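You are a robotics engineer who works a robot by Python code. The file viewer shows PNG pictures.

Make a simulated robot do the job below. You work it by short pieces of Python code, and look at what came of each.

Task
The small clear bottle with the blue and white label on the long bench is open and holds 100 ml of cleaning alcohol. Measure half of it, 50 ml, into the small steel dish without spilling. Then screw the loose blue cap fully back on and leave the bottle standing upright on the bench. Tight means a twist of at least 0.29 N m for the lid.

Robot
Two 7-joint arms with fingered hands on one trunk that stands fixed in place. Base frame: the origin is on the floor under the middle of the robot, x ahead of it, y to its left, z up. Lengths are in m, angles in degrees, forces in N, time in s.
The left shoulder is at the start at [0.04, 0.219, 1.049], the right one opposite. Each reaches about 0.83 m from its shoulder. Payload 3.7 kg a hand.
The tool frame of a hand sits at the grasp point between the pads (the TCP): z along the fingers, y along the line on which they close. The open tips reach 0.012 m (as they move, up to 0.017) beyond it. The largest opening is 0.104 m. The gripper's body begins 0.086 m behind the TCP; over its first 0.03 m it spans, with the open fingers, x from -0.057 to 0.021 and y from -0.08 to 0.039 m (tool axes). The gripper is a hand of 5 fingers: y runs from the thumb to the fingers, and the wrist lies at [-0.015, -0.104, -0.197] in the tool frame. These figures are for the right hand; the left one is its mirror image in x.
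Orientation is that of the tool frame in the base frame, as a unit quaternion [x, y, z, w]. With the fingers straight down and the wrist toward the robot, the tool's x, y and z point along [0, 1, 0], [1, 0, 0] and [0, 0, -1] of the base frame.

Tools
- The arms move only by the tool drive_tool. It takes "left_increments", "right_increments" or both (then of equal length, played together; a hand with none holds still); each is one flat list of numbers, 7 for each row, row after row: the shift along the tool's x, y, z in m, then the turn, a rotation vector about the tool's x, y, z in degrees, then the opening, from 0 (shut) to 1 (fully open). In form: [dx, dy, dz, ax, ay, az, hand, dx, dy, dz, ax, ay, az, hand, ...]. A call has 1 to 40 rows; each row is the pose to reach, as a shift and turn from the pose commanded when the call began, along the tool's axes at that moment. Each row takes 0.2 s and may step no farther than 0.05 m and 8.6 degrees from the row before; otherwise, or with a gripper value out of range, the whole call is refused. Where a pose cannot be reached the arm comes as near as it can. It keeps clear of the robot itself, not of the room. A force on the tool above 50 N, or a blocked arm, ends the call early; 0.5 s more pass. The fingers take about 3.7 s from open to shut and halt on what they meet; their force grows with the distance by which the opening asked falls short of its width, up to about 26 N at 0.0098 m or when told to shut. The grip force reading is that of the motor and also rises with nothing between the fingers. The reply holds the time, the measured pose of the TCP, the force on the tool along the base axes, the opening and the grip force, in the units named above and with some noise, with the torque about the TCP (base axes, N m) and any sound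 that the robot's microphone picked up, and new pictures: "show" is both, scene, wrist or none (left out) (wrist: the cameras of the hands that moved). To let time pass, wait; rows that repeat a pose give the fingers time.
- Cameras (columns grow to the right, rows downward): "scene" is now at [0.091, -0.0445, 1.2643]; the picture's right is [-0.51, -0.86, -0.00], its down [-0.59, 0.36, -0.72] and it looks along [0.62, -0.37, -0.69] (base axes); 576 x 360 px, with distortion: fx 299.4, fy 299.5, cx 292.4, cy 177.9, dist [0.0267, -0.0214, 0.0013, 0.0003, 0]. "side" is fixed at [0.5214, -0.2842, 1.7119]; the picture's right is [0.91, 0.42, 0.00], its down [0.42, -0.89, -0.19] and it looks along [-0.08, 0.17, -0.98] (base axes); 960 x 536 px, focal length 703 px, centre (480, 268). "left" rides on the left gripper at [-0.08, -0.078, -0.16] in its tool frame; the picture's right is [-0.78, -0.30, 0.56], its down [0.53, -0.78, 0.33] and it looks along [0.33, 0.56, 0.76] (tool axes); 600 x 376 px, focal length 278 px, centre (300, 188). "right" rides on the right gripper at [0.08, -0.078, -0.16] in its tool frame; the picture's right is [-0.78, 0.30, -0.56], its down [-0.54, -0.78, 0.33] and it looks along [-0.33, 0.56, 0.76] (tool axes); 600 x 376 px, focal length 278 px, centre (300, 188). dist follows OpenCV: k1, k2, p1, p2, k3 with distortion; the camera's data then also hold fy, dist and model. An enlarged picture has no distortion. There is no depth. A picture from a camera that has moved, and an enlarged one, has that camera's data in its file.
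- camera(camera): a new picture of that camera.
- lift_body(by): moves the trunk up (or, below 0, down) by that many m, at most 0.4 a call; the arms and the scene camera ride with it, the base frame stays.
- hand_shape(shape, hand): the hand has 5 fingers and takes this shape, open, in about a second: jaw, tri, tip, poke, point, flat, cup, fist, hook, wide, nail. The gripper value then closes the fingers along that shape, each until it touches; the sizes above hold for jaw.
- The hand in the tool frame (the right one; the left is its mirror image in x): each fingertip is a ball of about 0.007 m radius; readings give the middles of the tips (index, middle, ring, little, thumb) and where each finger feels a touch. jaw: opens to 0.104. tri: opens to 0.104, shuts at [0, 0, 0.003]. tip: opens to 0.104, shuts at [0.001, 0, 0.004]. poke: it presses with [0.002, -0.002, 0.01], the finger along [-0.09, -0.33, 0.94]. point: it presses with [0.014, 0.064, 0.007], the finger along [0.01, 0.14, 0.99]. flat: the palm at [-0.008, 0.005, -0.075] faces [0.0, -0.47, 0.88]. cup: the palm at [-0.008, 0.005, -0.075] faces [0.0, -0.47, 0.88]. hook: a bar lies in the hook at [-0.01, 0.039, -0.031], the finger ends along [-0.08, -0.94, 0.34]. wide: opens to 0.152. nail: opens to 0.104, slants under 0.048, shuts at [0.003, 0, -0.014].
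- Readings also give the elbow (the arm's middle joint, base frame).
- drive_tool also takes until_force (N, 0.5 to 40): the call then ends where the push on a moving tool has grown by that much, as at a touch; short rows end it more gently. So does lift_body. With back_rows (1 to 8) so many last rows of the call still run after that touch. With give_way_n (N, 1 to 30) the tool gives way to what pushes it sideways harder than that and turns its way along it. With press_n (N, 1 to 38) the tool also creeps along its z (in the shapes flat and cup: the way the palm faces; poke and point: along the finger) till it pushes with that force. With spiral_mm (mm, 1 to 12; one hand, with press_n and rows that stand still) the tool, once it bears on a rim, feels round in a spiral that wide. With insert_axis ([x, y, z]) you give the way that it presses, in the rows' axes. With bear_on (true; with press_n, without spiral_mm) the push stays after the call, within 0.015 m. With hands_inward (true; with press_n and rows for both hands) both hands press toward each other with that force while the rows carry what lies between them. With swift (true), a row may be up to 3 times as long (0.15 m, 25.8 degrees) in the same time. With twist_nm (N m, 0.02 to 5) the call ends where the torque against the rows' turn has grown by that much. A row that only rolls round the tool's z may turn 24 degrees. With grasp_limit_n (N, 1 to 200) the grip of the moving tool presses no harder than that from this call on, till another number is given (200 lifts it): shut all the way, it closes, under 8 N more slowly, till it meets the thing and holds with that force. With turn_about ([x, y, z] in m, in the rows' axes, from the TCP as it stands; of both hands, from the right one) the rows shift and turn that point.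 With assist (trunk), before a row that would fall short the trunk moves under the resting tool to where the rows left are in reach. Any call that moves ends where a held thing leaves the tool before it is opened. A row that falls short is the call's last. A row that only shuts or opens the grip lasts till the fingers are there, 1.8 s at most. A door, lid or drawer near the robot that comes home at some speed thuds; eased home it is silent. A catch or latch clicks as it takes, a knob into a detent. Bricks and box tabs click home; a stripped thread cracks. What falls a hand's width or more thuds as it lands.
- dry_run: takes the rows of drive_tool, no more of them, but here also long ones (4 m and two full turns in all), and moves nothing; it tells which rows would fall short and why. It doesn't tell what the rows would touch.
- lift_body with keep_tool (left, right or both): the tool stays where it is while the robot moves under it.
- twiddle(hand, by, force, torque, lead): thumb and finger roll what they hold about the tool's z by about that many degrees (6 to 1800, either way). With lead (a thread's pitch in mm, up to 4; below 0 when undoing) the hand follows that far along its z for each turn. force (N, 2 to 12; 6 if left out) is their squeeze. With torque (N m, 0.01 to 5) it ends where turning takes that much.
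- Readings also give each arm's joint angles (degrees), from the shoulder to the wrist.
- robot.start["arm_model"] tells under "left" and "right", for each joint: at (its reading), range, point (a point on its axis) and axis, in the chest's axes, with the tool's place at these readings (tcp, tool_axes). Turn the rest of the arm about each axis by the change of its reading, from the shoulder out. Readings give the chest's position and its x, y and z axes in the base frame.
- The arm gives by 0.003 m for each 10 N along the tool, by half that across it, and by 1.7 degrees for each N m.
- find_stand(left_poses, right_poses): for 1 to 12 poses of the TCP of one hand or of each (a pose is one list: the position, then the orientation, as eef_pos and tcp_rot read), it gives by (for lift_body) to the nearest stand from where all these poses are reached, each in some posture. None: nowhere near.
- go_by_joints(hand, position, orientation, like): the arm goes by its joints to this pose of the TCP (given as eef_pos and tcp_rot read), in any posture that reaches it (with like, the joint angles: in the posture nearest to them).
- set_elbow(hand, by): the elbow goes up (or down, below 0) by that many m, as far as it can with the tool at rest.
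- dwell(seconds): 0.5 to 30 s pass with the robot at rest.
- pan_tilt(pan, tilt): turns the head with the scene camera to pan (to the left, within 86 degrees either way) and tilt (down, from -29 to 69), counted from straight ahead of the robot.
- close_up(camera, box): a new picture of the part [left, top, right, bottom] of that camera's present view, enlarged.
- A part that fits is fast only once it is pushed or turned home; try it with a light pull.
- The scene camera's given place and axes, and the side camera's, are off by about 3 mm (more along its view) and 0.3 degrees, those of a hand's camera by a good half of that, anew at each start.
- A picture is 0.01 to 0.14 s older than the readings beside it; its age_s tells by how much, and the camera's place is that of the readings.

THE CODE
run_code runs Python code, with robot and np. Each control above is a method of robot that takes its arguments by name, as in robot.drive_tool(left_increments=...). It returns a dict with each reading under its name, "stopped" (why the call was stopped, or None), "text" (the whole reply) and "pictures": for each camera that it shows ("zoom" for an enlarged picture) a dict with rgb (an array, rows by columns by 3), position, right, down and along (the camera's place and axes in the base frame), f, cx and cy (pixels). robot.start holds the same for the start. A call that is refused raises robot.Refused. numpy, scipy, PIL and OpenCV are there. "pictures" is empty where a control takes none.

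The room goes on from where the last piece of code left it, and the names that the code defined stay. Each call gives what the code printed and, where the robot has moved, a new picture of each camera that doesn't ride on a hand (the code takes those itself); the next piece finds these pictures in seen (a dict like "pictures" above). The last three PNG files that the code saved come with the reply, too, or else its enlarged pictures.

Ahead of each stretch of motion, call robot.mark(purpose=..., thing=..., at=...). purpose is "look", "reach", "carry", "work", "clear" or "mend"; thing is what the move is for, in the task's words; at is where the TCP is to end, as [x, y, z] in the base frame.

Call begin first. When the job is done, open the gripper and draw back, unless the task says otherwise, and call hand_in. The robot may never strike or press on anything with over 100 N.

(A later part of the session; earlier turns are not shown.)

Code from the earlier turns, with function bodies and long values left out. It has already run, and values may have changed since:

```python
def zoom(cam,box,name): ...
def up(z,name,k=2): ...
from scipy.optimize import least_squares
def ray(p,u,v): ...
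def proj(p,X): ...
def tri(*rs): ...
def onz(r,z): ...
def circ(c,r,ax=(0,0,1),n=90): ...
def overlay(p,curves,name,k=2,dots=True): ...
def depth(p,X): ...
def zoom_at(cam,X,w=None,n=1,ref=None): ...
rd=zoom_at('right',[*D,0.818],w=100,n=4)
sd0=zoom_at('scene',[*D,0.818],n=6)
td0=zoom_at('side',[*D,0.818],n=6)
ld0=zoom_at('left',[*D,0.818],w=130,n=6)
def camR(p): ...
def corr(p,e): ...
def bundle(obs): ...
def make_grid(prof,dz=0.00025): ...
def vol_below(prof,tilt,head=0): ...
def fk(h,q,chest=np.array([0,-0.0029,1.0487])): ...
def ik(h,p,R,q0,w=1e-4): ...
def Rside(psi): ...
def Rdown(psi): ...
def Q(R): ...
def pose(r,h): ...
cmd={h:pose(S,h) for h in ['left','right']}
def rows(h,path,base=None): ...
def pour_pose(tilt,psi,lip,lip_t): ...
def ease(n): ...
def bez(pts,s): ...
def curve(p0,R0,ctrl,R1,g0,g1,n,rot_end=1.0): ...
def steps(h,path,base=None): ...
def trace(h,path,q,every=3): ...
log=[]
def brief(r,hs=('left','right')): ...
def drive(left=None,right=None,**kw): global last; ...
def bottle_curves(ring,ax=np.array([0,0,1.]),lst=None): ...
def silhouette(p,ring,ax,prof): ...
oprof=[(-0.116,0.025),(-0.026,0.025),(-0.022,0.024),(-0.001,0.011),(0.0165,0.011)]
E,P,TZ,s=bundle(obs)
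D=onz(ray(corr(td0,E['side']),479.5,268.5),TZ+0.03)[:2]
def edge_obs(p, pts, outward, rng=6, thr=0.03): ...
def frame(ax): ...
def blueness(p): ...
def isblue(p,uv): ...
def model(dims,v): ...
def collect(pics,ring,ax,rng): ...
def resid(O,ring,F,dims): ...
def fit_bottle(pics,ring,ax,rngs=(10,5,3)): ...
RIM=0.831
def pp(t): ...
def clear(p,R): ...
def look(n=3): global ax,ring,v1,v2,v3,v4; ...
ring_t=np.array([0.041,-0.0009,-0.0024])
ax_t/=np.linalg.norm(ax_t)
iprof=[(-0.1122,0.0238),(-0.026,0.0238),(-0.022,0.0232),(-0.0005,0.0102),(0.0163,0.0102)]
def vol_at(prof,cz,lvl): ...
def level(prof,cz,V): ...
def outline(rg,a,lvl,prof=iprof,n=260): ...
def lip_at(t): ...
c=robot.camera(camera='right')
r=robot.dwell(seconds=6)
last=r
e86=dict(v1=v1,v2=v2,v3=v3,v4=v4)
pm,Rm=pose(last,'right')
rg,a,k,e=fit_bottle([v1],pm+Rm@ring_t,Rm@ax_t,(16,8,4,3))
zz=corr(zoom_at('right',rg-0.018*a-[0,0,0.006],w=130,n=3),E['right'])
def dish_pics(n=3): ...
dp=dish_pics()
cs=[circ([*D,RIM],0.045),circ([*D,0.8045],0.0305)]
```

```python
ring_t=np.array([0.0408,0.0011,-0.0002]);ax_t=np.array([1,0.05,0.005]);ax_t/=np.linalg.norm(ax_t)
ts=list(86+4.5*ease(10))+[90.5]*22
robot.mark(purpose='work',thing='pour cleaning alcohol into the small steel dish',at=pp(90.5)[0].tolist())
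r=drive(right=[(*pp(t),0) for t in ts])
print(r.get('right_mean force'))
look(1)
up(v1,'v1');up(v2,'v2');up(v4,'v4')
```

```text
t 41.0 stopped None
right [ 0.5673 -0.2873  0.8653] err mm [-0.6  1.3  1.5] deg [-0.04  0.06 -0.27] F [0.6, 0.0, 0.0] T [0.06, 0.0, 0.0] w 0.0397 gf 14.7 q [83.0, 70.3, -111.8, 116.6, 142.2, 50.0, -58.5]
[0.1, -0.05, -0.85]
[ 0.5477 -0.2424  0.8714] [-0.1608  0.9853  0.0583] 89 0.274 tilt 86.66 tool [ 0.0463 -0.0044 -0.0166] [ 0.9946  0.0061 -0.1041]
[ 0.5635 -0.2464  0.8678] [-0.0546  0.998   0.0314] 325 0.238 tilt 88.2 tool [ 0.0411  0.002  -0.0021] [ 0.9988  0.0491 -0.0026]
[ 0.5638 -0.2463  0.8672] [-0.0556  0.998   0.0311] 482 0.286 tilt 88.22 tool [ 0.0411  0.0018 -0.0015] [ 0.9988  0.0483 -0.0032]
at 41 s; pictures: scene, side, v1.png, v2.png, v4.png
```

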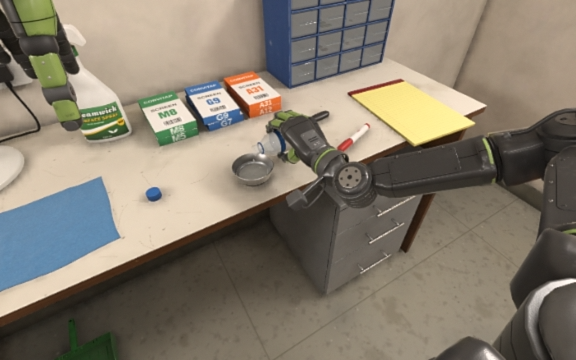

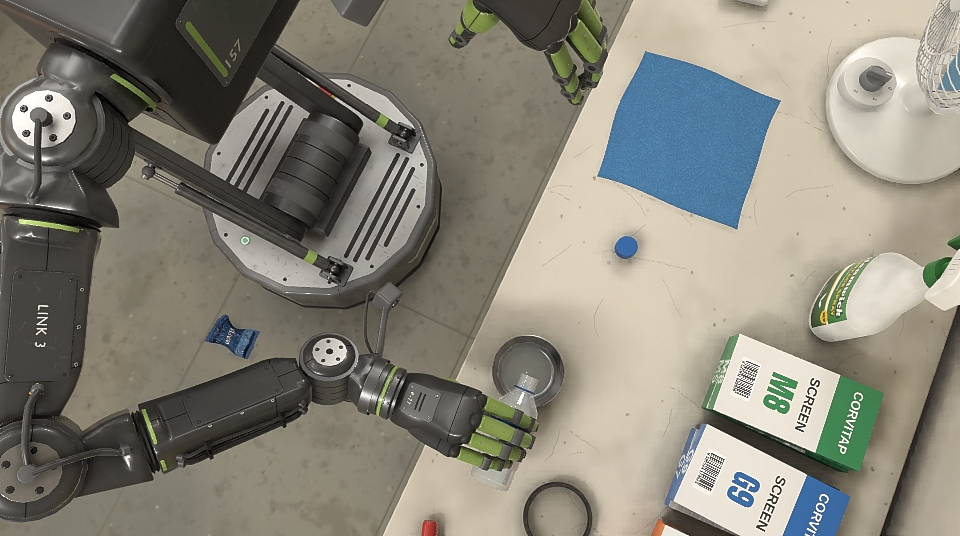

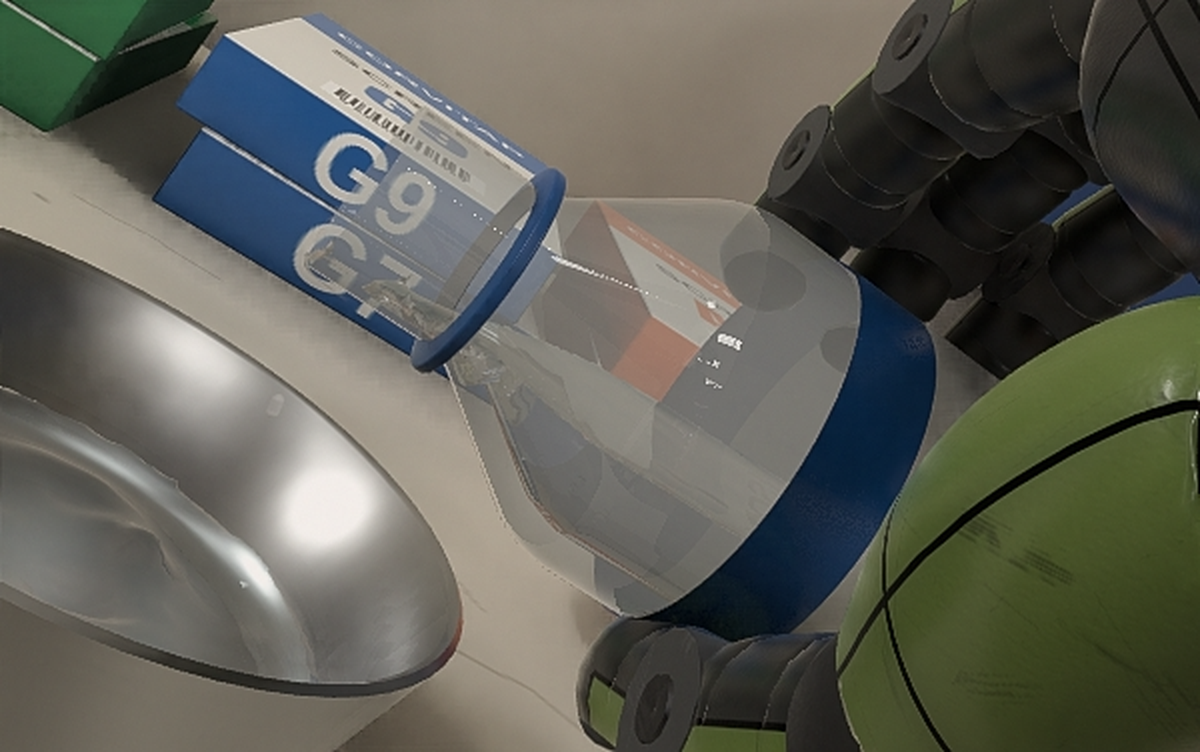

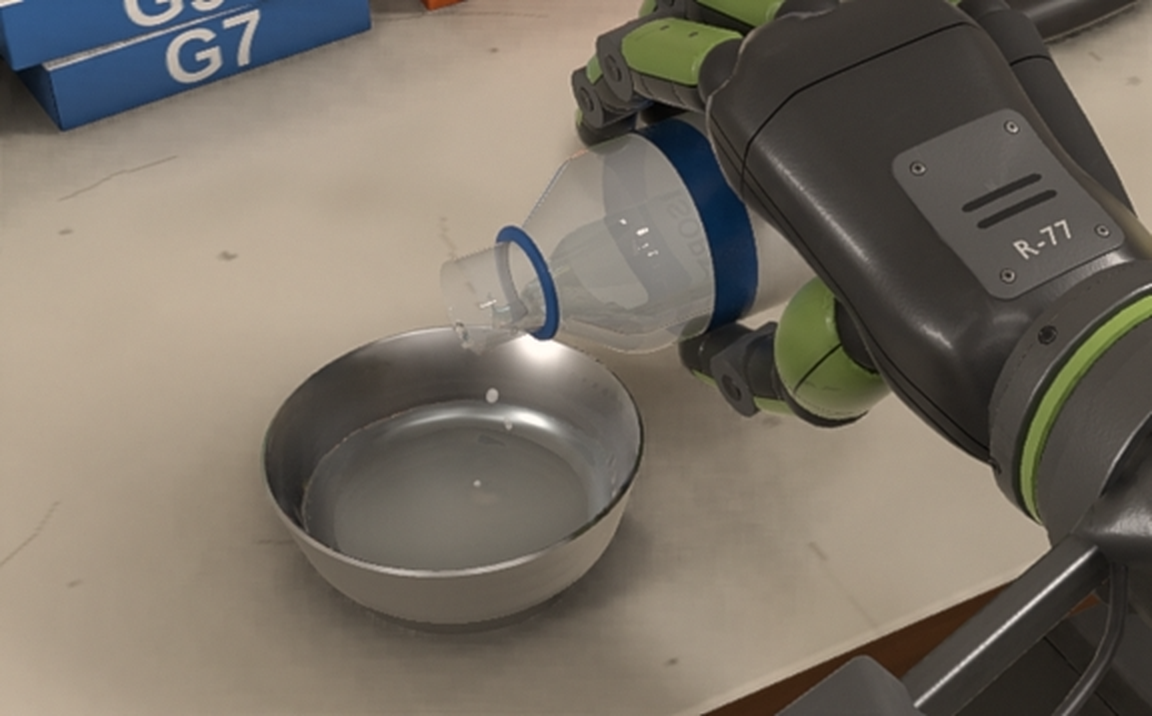

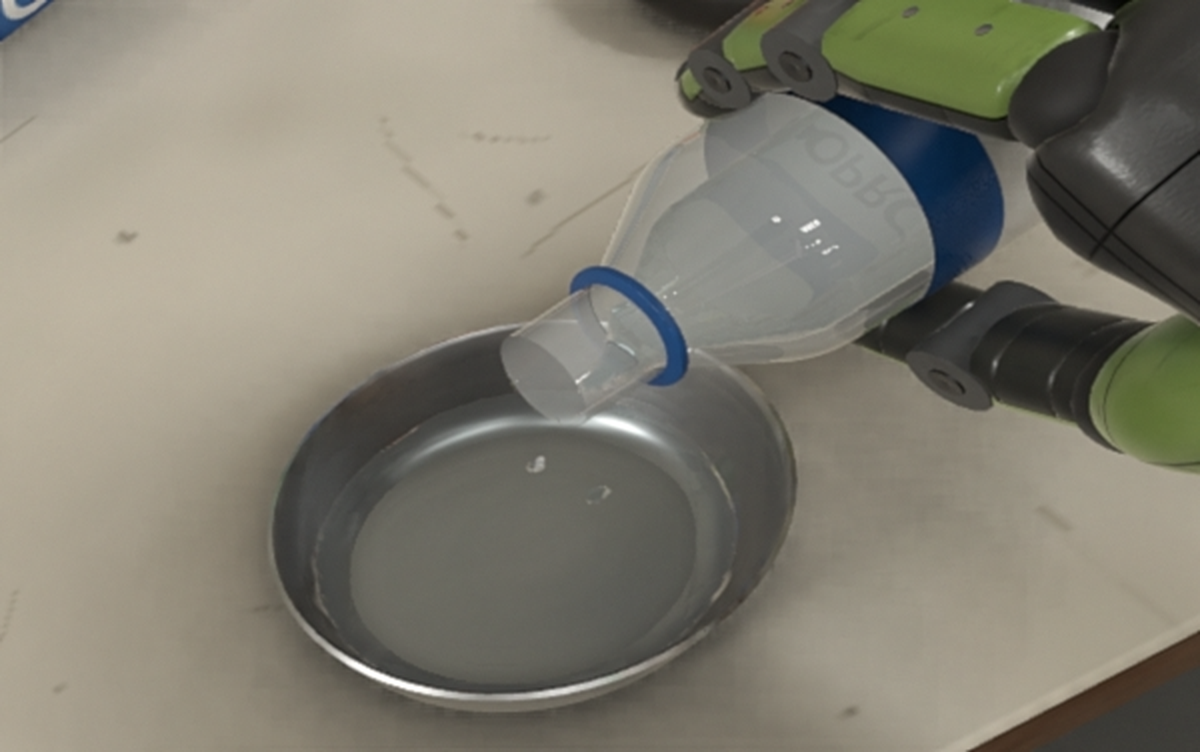

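```python
import time
time.sleep(3.7)
dp=dish_pics(2);e90=dict(dp=dp)
up(dp[0],'a');up(dp[1],'b');up(dp[2],'c',1)
```

```text
at 43 s; pictures: a.png, b.png, c.png
```

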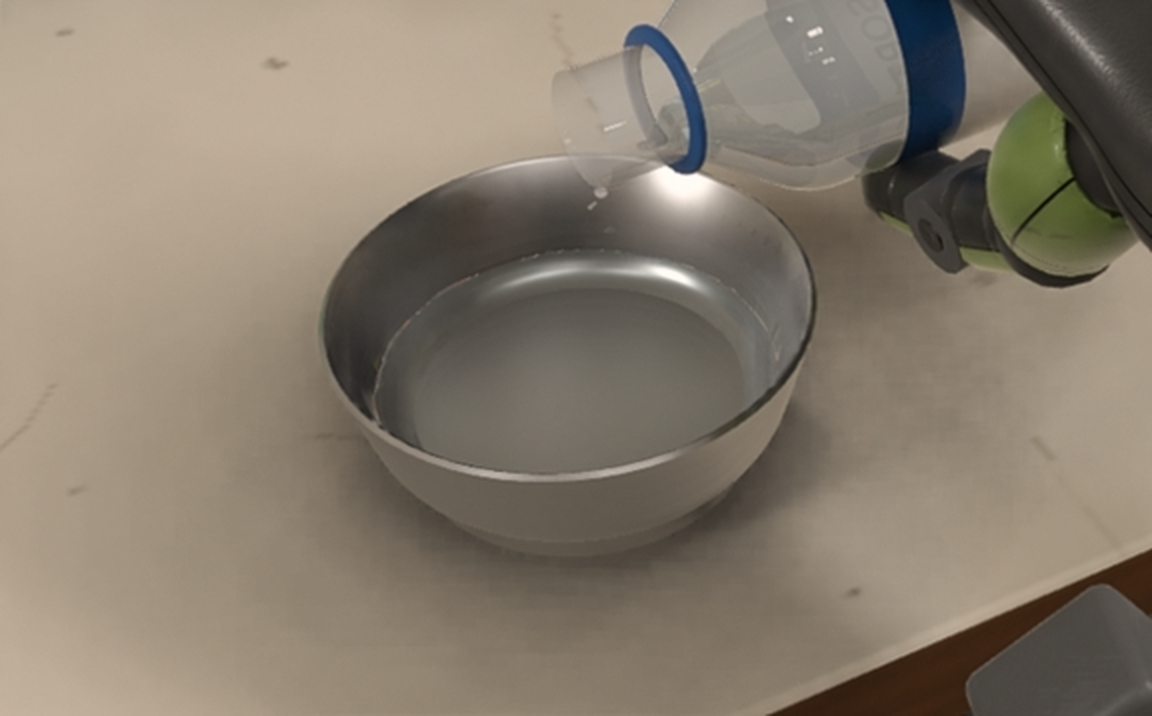

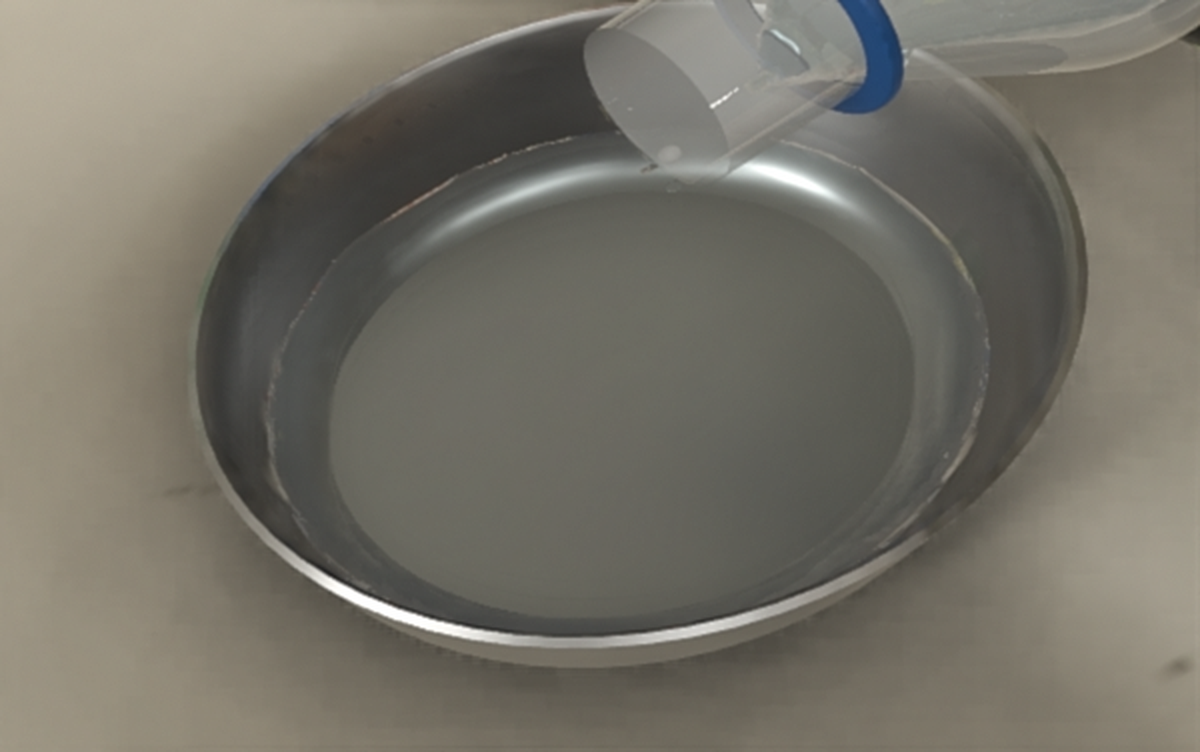

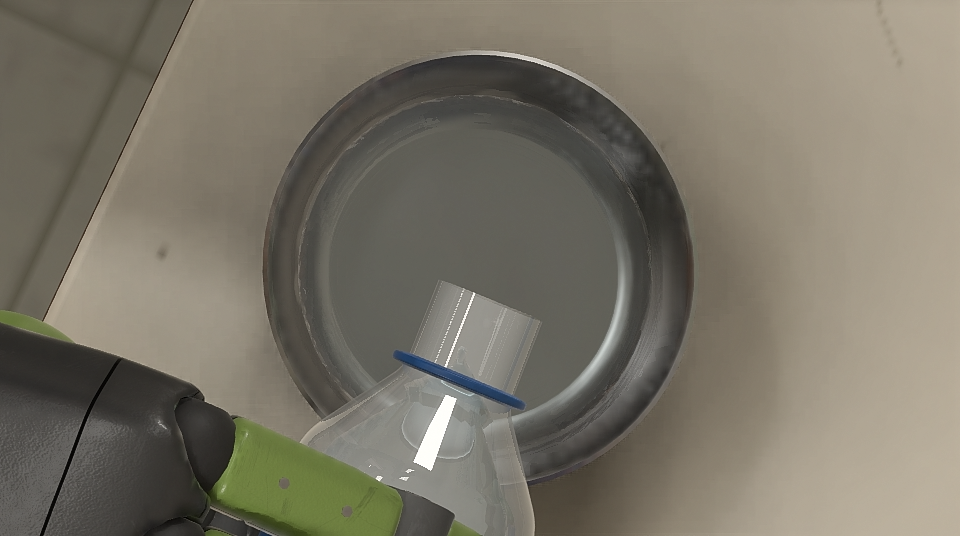

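```python
def rad(p,pts,k,z,c):
    return np.array([np.linalg.norm(onz(ray(p,u/k,v/k),z)[:2]-c) for u,v in pts])
def fit_c(p,pts,k,z):
    s=least_squares(lambda x:rad(p,pts,k,z,x[:2])-x[2],[*D,0.04],x_scale=.001);return s.x,np.abs(s.fun).max()
def fit_rz(p,pts,k,c):
    s=least_squares(lambda x:rad(p,pts,k,x[1],c)-x[0],[0.035,0.81],x_scale=.001);return s.x,np.abs(s.fun).max().round(4)
RIM=0.8315
c_s=fit_c(dp[0],[(320,325),(817,300),(552,482),(560,155),(400,209),(750,196),(440,466),(720,436)],2,RIM)
c_l=fit_c(dp[1],[(189,360),(1087,270),(570,648),(400,75),(300,568),(850,584),(260,188),(600,7)],2,RIM)
c_t=fit_c(dp[2],[(262,265),(693,270),(478,50),(620,442)],1,RIM)
print(c_s,c_l,c_t)
print('liq scene',fit_rz(dp[0],[(375,400),(385,352),(415,312),(460,281),(520,257),(590,250),(660,258),(720,283),(762,322),(776,358)],2,c_s[0][:2]))
print('liq left',fit_rz(dp[1],[(267,410),(290,325),(335,260),(400,212),(500,157),(570,138),(800,146),(865,171),(940,232),(987,340),(975,420),(930,500),(880,545),(300,520),(370,586)],2,c_l[0][:2]))
print('liq side',fit_c(dp[2],[(298,270),(651,265),(470,96),(355,142),(600,148),(335,378)],1,0.814))
c_l0=fit_c(corr(ld0,E['left']),[(284,370),(974,295),(580,585),(680,86),(440,148),(880,143),(370,529),(850,503)],2,RIM);print(c_l0)
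print('floor left',fit_rz(corr(ld0,E['left']),[(392,420),(640,240),(838,380),(500,279),(780,275),(430,510),(520,563),(790,495)],2,c_l0[0][:2]))
c_r0=fit_c(corr(rd,E['right']),[(266,200),(938,390),(490,4),(715,586),(420,470),(800,136),(320,68),(880,531)],2,RIM);print(c_r0)
print('floor right',fit_rz(corr(rd,E['right']),[(339,330),(480,211),(778,470),(380,247),(600,233),(700,302),(750,555)],2,c_r0[0][:2]))
print('floor side',fit_c(corr(td0,E['side']),[(331,270),(618,270),(475,126),(475,419)],1,0.805))
pm,Rm=pose(last,'right')
rg,a=pm+Rm@np.array([0.0395,0.0015,-0.0021]),Rm@ax_t
zz=corr(zoom_at('right',rg-0.018*a-[0,0,0.006],w=130,n=3),E['right'])
rg,a,k,e=fit_bottle([zz],rg,a,(8,4,3));print(rg,a,k,e,np.degrees(np.arccos(a[2])),Rm.T@(rg-pm),Rm.T@a)
overlay(zz,[outline(rg,a,level(iprof,a[2],67))]+silhouette(zz,rg,a,oprof),'o1')
zd=corr(zoom_at('right',[*D,0.82],w=200,n=2),E['right']);up(zd,'zd')
e90.update(zz=zz,rg=rg,a=a,zd=zd)
```

```text
(array([ 0.56  , -0.2222,  0.0451]), np.float64(0.00018059410656105085)) (array([ 0.56  , -0.222 ,  0.0451]), np.float64(0.00012084892078919468)) (array([ 0.5594, -0.2223,  0.0451]), np.float64(0.0005175907177488587))
liq scene (array([0.0371, 0.8145]), np.float64(0.0006))
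liq left (array([0.0371, 0.8145]), np.float64(0.0005))
liq side (array([ 0.5598, -0.2219,  0.0373]), np.float64(0.0002262506281717272))
(array([ 0.56  , -0.2222,  0.0452]), np.float64(0.0002322050841544812))
floor left (array([0.0309, 0.8069]), np.float64(0.0005))
(array([ 0.5601, -0.2222,  0.0453]), np.float64(0.00040919750335735583))
floor right (array([0.031 , 0.8065]), np.float64(0.0007))
floor side (array([ 0.5601, -0.2217,  0.0308]), np.float64(0.00016654958098859945))
[ 0.5631 -0.2492  0.8682] [-0.0441  0.9984  0.0346] 127 0.12 88.01485354827467 [ 0.0383  0.0019 -0.0028] [0.9983 0.058  0.0038]
at 43 s; pictures: o1.png, zd.png
```

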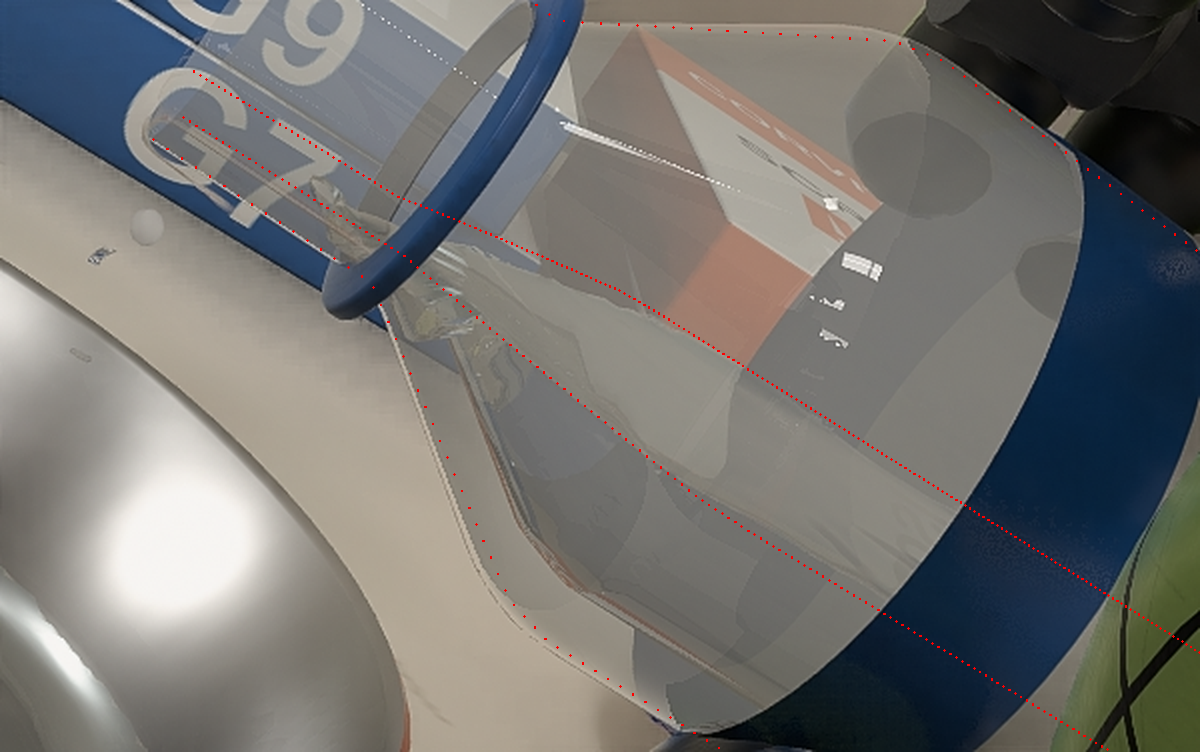

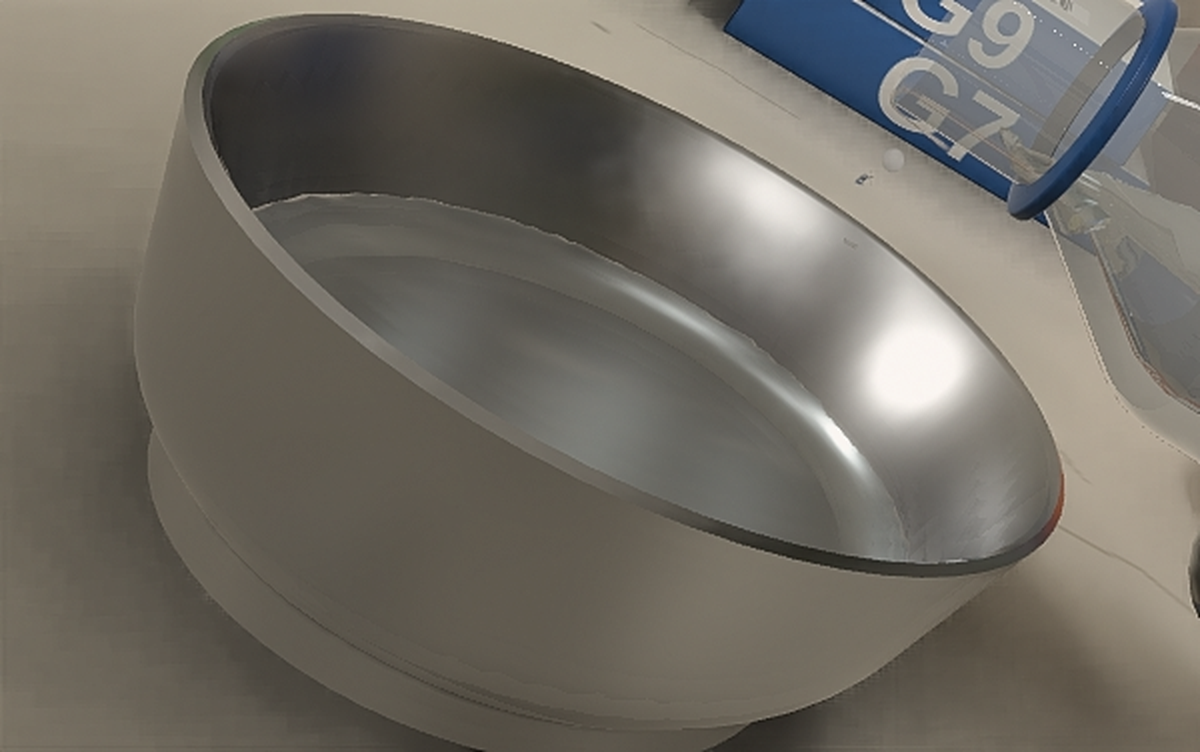

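```python
D=np.array([0.5597,-0.2225])
ts=list(90.5+3.8*ease(9))+[94.3]*20
robot.mark(purpose='work',thing='pour cleaning alcohol into the small steel dish',at=pp(94.3)[0].tolist())
r=drive(right=[(*pp(t),0) for t in ts])
print(r.get('right_mean force'))
time.sleep(3.7)
dp=dish_pics(2);e94=dict(dp=dp)
pm,Rm=pose(last,'right')
rg,a=pm+Rm@np.array([0.0390,0.0017,-0.0024]),Rm@ax_t
zz=corr(zoom_at('right',rg-0.018*a-[0,0,0.006],w=130,n=2),E['right'])
rg,a,k,e=fit_bottle([zz],rg,a,(8,4,3));print(rg,a,k,e,np.degrees(np.arccos(a[2])),Rm.T@(rg-pm),Rm.T@a)
overlay(zz,[outline(rg,a,level(iprof,a[2],50))]+silhouette(zz,rg,a,oprof),'o1')
up(dp[0],'a');up(dp[1],'b')
```

```text
t 49.0 stopped None
right [ 0.5678 -0.288   0.8669] err mm [-0.1 -0.1  0.3] deg [-0.01  0.09  0.2 ] F [0.1, 0.4, -0.4] T [-0.01, 0.03, 0.01] w 0.0397 gf 15.1 q [83.7, 70.2, -112.1, 117.0, 142.6, 50.0, -62.6]
[0.05, 0.11, -0.71]
[ 0.5628 -0.2456  0.8657] [ 0.3233  0.9446 -0.0571] 18 0.108 93.27094333237127 [ 0.0426  0.0009 -0.0021] [0.9131 0.2551 0.3181]
at 52 s; pictures: scene, side, o1.png, a.png, b.png
```

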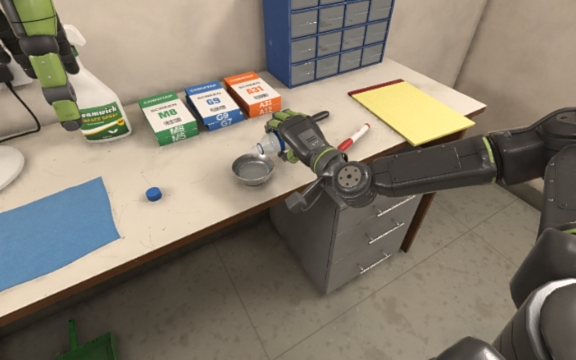

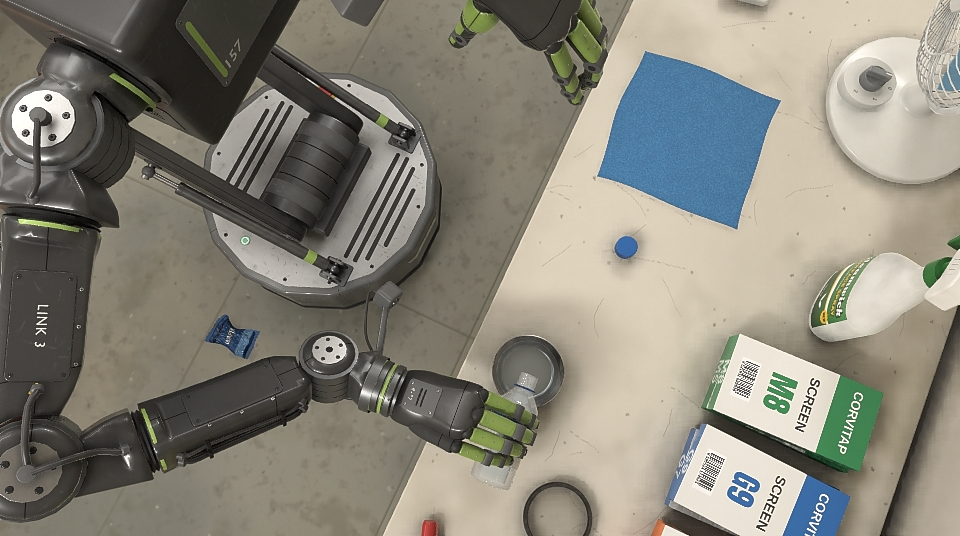

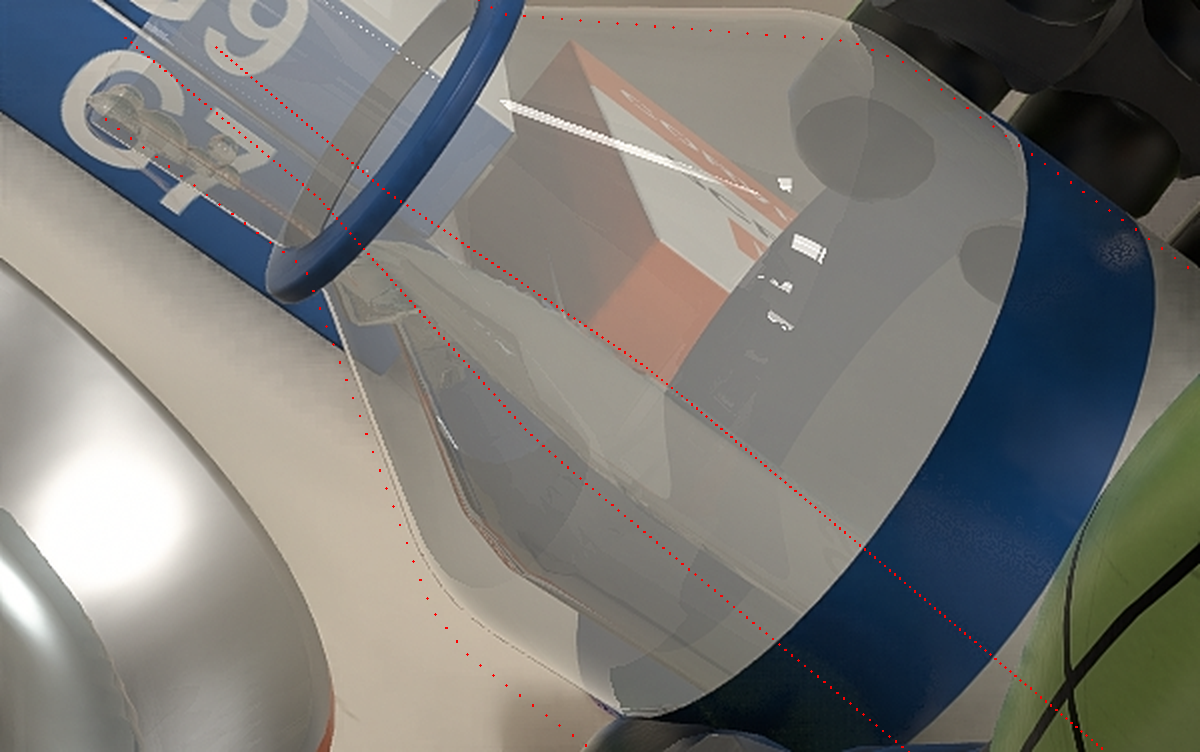

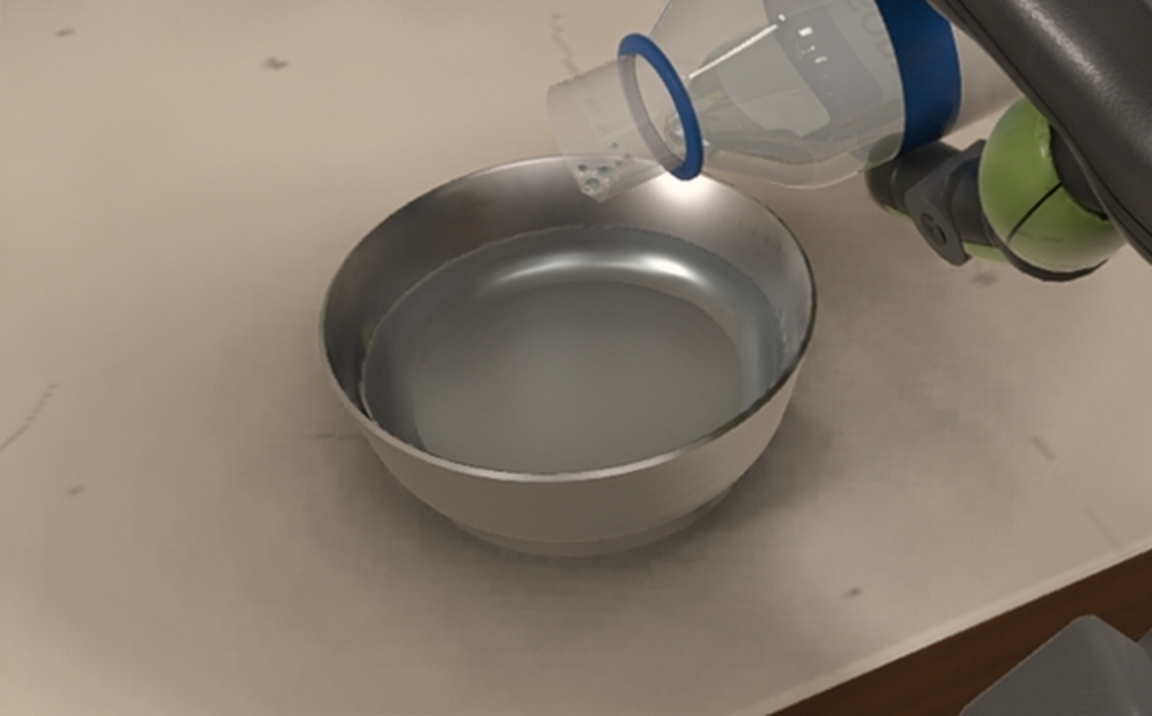

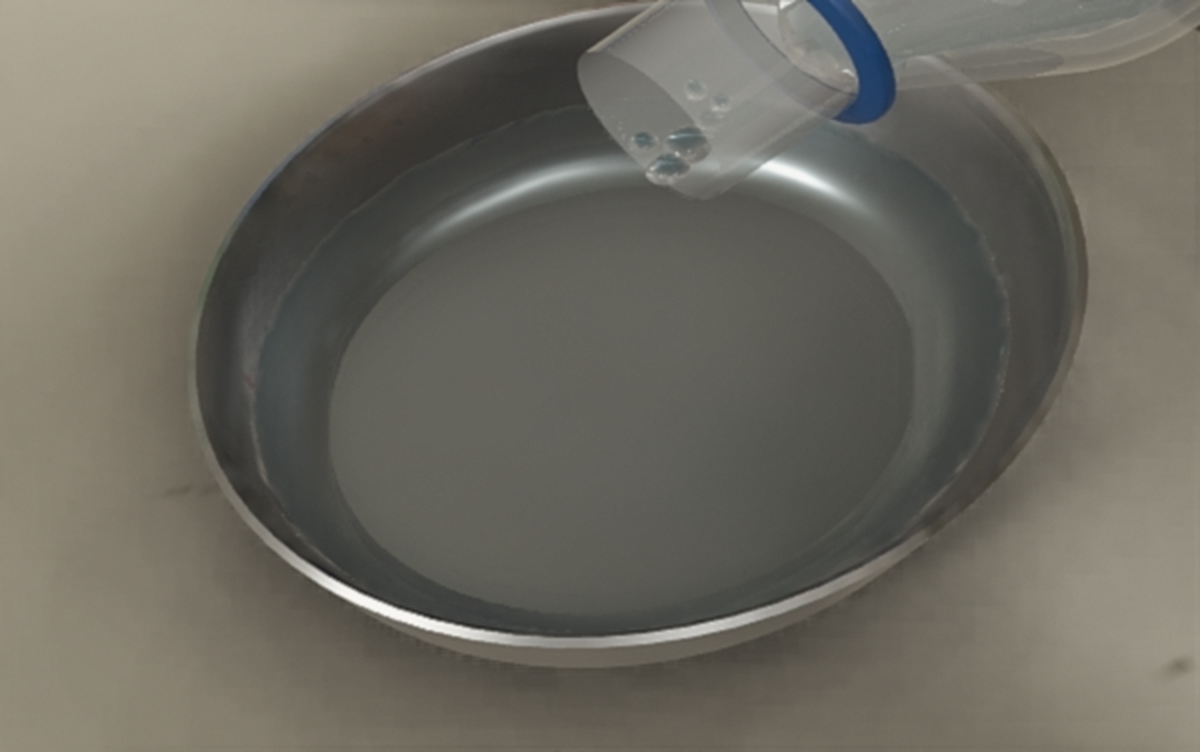

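```python
def dishvol(z,r):
    return 29+np.pi*(z-0.8145)*(r*r+r*0.0372+0.0372**2)/3*1e6
x=fit_rz(dp[0],[(361,385),(372,335),(400,297),(455,259),(520,235),(600,226),(670,234),(730,262),(770,300),(782,345)],2,c_s[0][:2]);print(x,dishvol(x[0][1],x[0][0]))
x=fit_rz(dp[1],[(252,400),(270,320),(320,245),(400,177),(490,134),(570,107),(865,140),(935,183),(985,250),(1006,330),(995,400),(960,470),(285,515),(262,470)],2,c_l[0][:2]);print(x,dishvol(x[0][1],x[0][0]))
rg,a=pm+Rm@np.array([0.0415,0.0025,-0.0015]),Rm@np.array([0.9983,0.058,0.003])
rg,a,k,e=fit_bottle([zz],rg,a,(20,10,4,3));print(rg,a,k,e,np.degrees(np.arccos(a[2])),Rm.T@(rg-pm),Rm.T@a)
overlay(zz,[outline(rg,a,level(iprof,a[2],50))]+silhouette(zz,rg,a,oprof),'o1')
e94.update(zz=zz,rg=rg,a=a)
tv=corr(zoom_at('side',rg-0.05*a,w=280,n=2),E['side']);overlay(tv,[outline(rg,a,level(iprof,a[2],50),n=100)],'o2',2)
```

```text
(array([0.0389, 0.819 ]), np.float64(0.0006)) 49.31986383797219
(array([0.0388, 0.8187]), np.float64(0.0004)) 48.18454995319148
[ 0.5615 -0.2455  0.8664] [-0.052   0.998  -0.0344] 142 0.032 91.97089563796428 [ 0.0428  0.0007 -0.0036] [0.9984 0.0558 0.0063]
at 52 s; pictures: o1.png, o2.png
```

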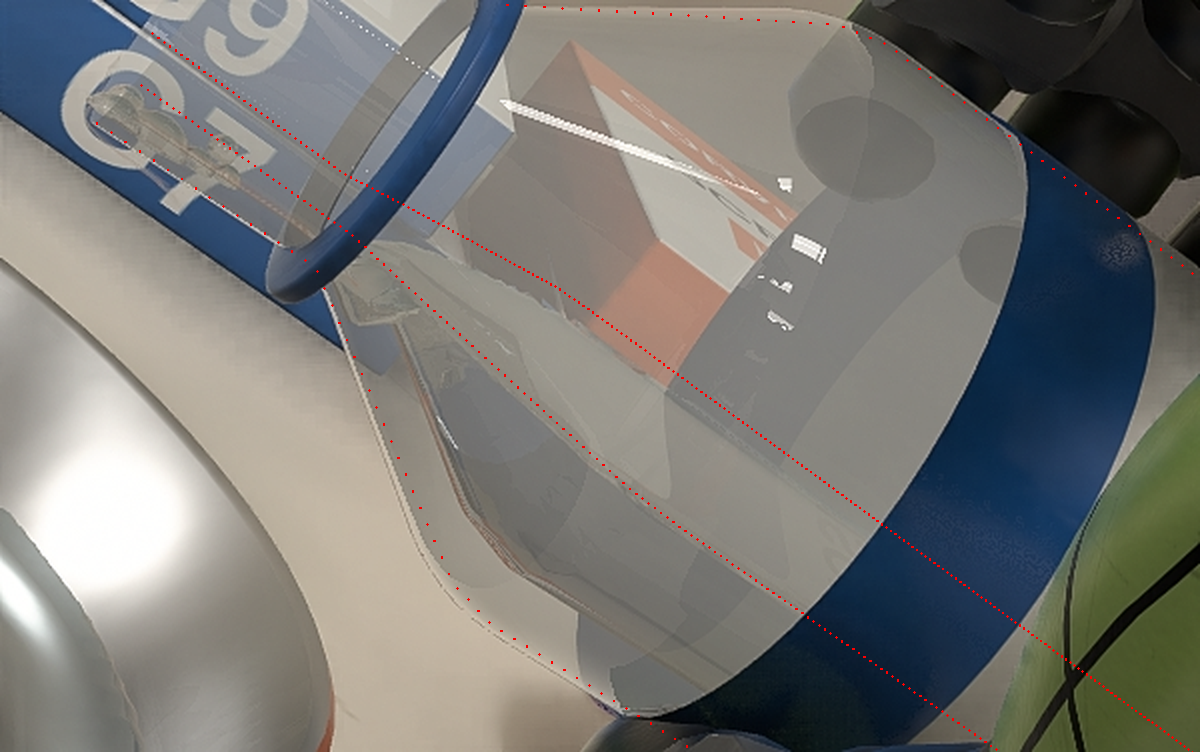

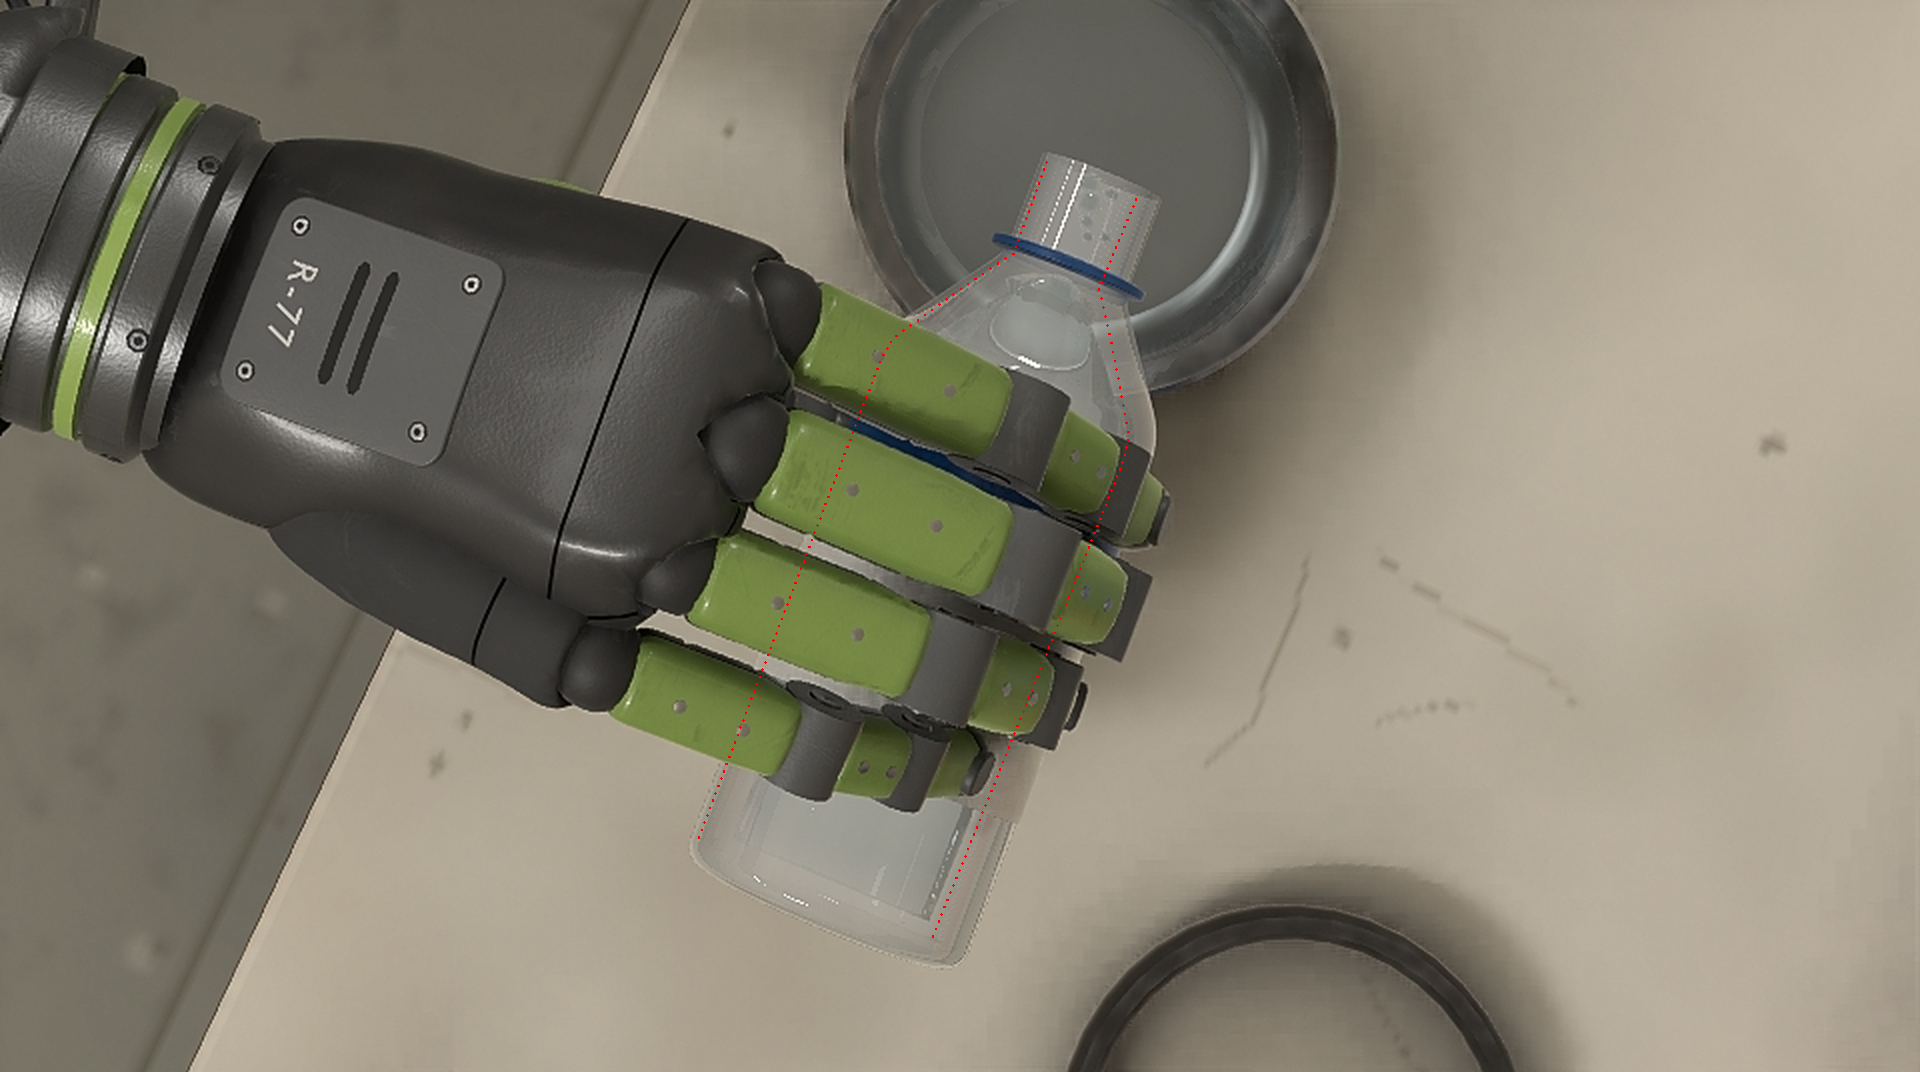

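```python
offR=np.array([-0.0007,0.0006,0.0014]);offL=np.array([0,0.0005,-0.001])
CAP=P['cap'].copy();PL=np.array([0.535,-0.07])
qL=np.array(last['left_joint angles'])
for psi in [0,-15,-30]:
    Rl=Rdown(psi);pre=np.array([*CAP[:2],0.86])
    pa=curve(*cmd['left'],[[0.58,-0.015,1.03],pre],Rl,1,0.5,14)+[(np.array([*CAP[:2],0.813]),Rl,.5),(np.array([*CAP[:2],0.96]),Rl,0),(np.array([*PL,0.935]),Rl,0)]
    print(psi,robot.dry_run(left_increments=rows('left',pa))['text'][:200])
    q=trace('left',pa,qL,7)
for sg in (1,-1):
    print('yaw',sg);trace('left',[(np.array([*PL,0.935]),Rdown(-30+sg*k),0) for k in range(0,121,10)],q,2)
```

```text
0 every row is in reach
left fingertips at the last pose, as now bent (base frame): [[0.592, -0.075, 0.933], [0.593, -0.058, 0.932], [0.594, -0.041, 0.936], [0.591, -0.026, 0.954], [0.475, -0.069, 0.933
   0 [130.  17. -86.  94.  94. -95.  77.] 0.0 [0.27 0.29 1.25] [0.36 0.01 1.28]
   7 [112.  12. -98.  80.  77. -77.  71.] 0.0 [0.33 0.26 1.17] [0.5  0.   1.13]
   14 [  96.    7. -107.   72.   64.  -63.   76.] 0.0 [0.36 0.24 1.07] [ 0.54 -0.    0.97]
   16 [109.   5. -99.  83.  73. -78.  81.] 0.0 [0.34 0.22 1.15] [ 0.46 -0.05  1.09]
-15 every row is in reach
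left fingertips at the last pose, as now bent (base frame): [[0.589, -0.09, 0.933], [0.594, -0.073, 0.932], [0.599, -0.057, 0.936], [0.6, -0.042, 0.955], [0.477, -0.054, 0.933]]
   0 [130.  17. -86.  94.  94. -95.  77.] 0.0 [0.27 0.29 1.25] [0.36 0.01 1.28]
   7 [111.  14. -96.  81.  78. -73.  61.] 0.0 [0.33 0.28 1.16] [0.5  0.01 1.13]
   14 [  94.   12. -104.   73.   66.  -55.   58.] 0.0 [0.35 0.26 1.06] [0.55 0.01 0.97]
   16 [107.   9. -96.  85.  73. -71.  66.] 0.0 [0.34 0.25 1.14] [ 0.47 -0.04  1.09]
-30 every row is in reach
left fingertips at the last pose, as now bent (base frame): [[0.582, -0.103, 0.933], [0.591, -0.089, 0.932], [0.6, -0.075, 0.936], [0.605, -0.06, 0.955], [0.483, -0.039, 0.933]]
   0 [130.  17. -86.  94.  94. -95.  76.] 0.0 [0.27 0.29 1.25] [0.36 0.01 1.28]
   7 [109.  16. -94.  81.  80. -70.  50.] 0.0 [0.33 0.29 1.15] [0.51 0.02 1.13]
   14 [ 91.  15. -99.  72.  73. -50.  36.] 0.0 [0.35 0.28 1.05] [0.56 0.03 0.97]
   16 [104.  13. -93.  85.  77. -64.  48.] 0.0 [0.34 0.27 1.12] [ 0.48 -0.02  1.09]
yaw 1
   0 [104.  13. -93.  85.  77. -64.  48.] 0.0 [0.34 0.27 1.12] [ 0.48 -0.02  1.09]
   2 [106.   8. -96.  85.  72. -74.  71.] 0.0 [0.34 0.24 1.14] [ 0.47 -0.04  1.09]
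   4 [108.   2. -98.  80.  72. -85.  89.] 0.0 [0.34 0.21 1.14] [ 0.46 -0.07  1.09]
   6 [108.  -6. -99.  71.  75. -95. 103.] 0.0 [0.34 0.17 1.14] [ 0.47 -0.09  1.09]
   8 [ 107.  -13. -100.   57.   78. -105.  114.] 0.0 [0.33 0.13 1.13] [ 0.48 -0.12  1.09]
   10 [ 105.  -23. -101.   36.   80. -113.  121.] 0.0 [0.32 0.08 1.12] [ 0.5  -0.13  1.09]
   12 [ 105.  -23. -101.   33.   87. -115.  138.] 0.1287 [0.32 0.08 1.12] [ 0.5  -0.12  1.09]
yaw -1
   0 [104.  13. -93.  85.  77. -64.  48.] 0.0 [0.34 0.27 1.12] [ 0.48 -0.02  1.09]
   2 [ 99.  15. -88.  81.  87. -60.  20.] 0.0 [0.35 0.28 1.1 ] [ 0.5  -0.01  1.09]
   4 [ 95.  13. -82.  73.  99. -64. -11.] 0.0 [0.35 0.27 1.08] [0.52 0.   1.09]
   6 [ 92.   8. -76.  60. 108. -74. -39.] 0.0 [0.36 0.24 1.07] [0.55 0.   1.09]
   8 [ 93.  -1. -73.  41. 113. -88. -65.] 0.0 [0.36 0.2  1.07] [ 0.57 -0.01  1.09]
   10 [  97.  -17.  -74.    8.  114. -105.  -97.] 0.0344 [0.33 0.11 1.09] [ 0.59 -0.02  1.09]
   12 [  98.  -19.  -78.    8.  115. -109. -115.] 0.1629 [0.33 0.1  1.1 ] [ 0.58 -0.03  1.09]
at 52 s; pictures: scene, side
```

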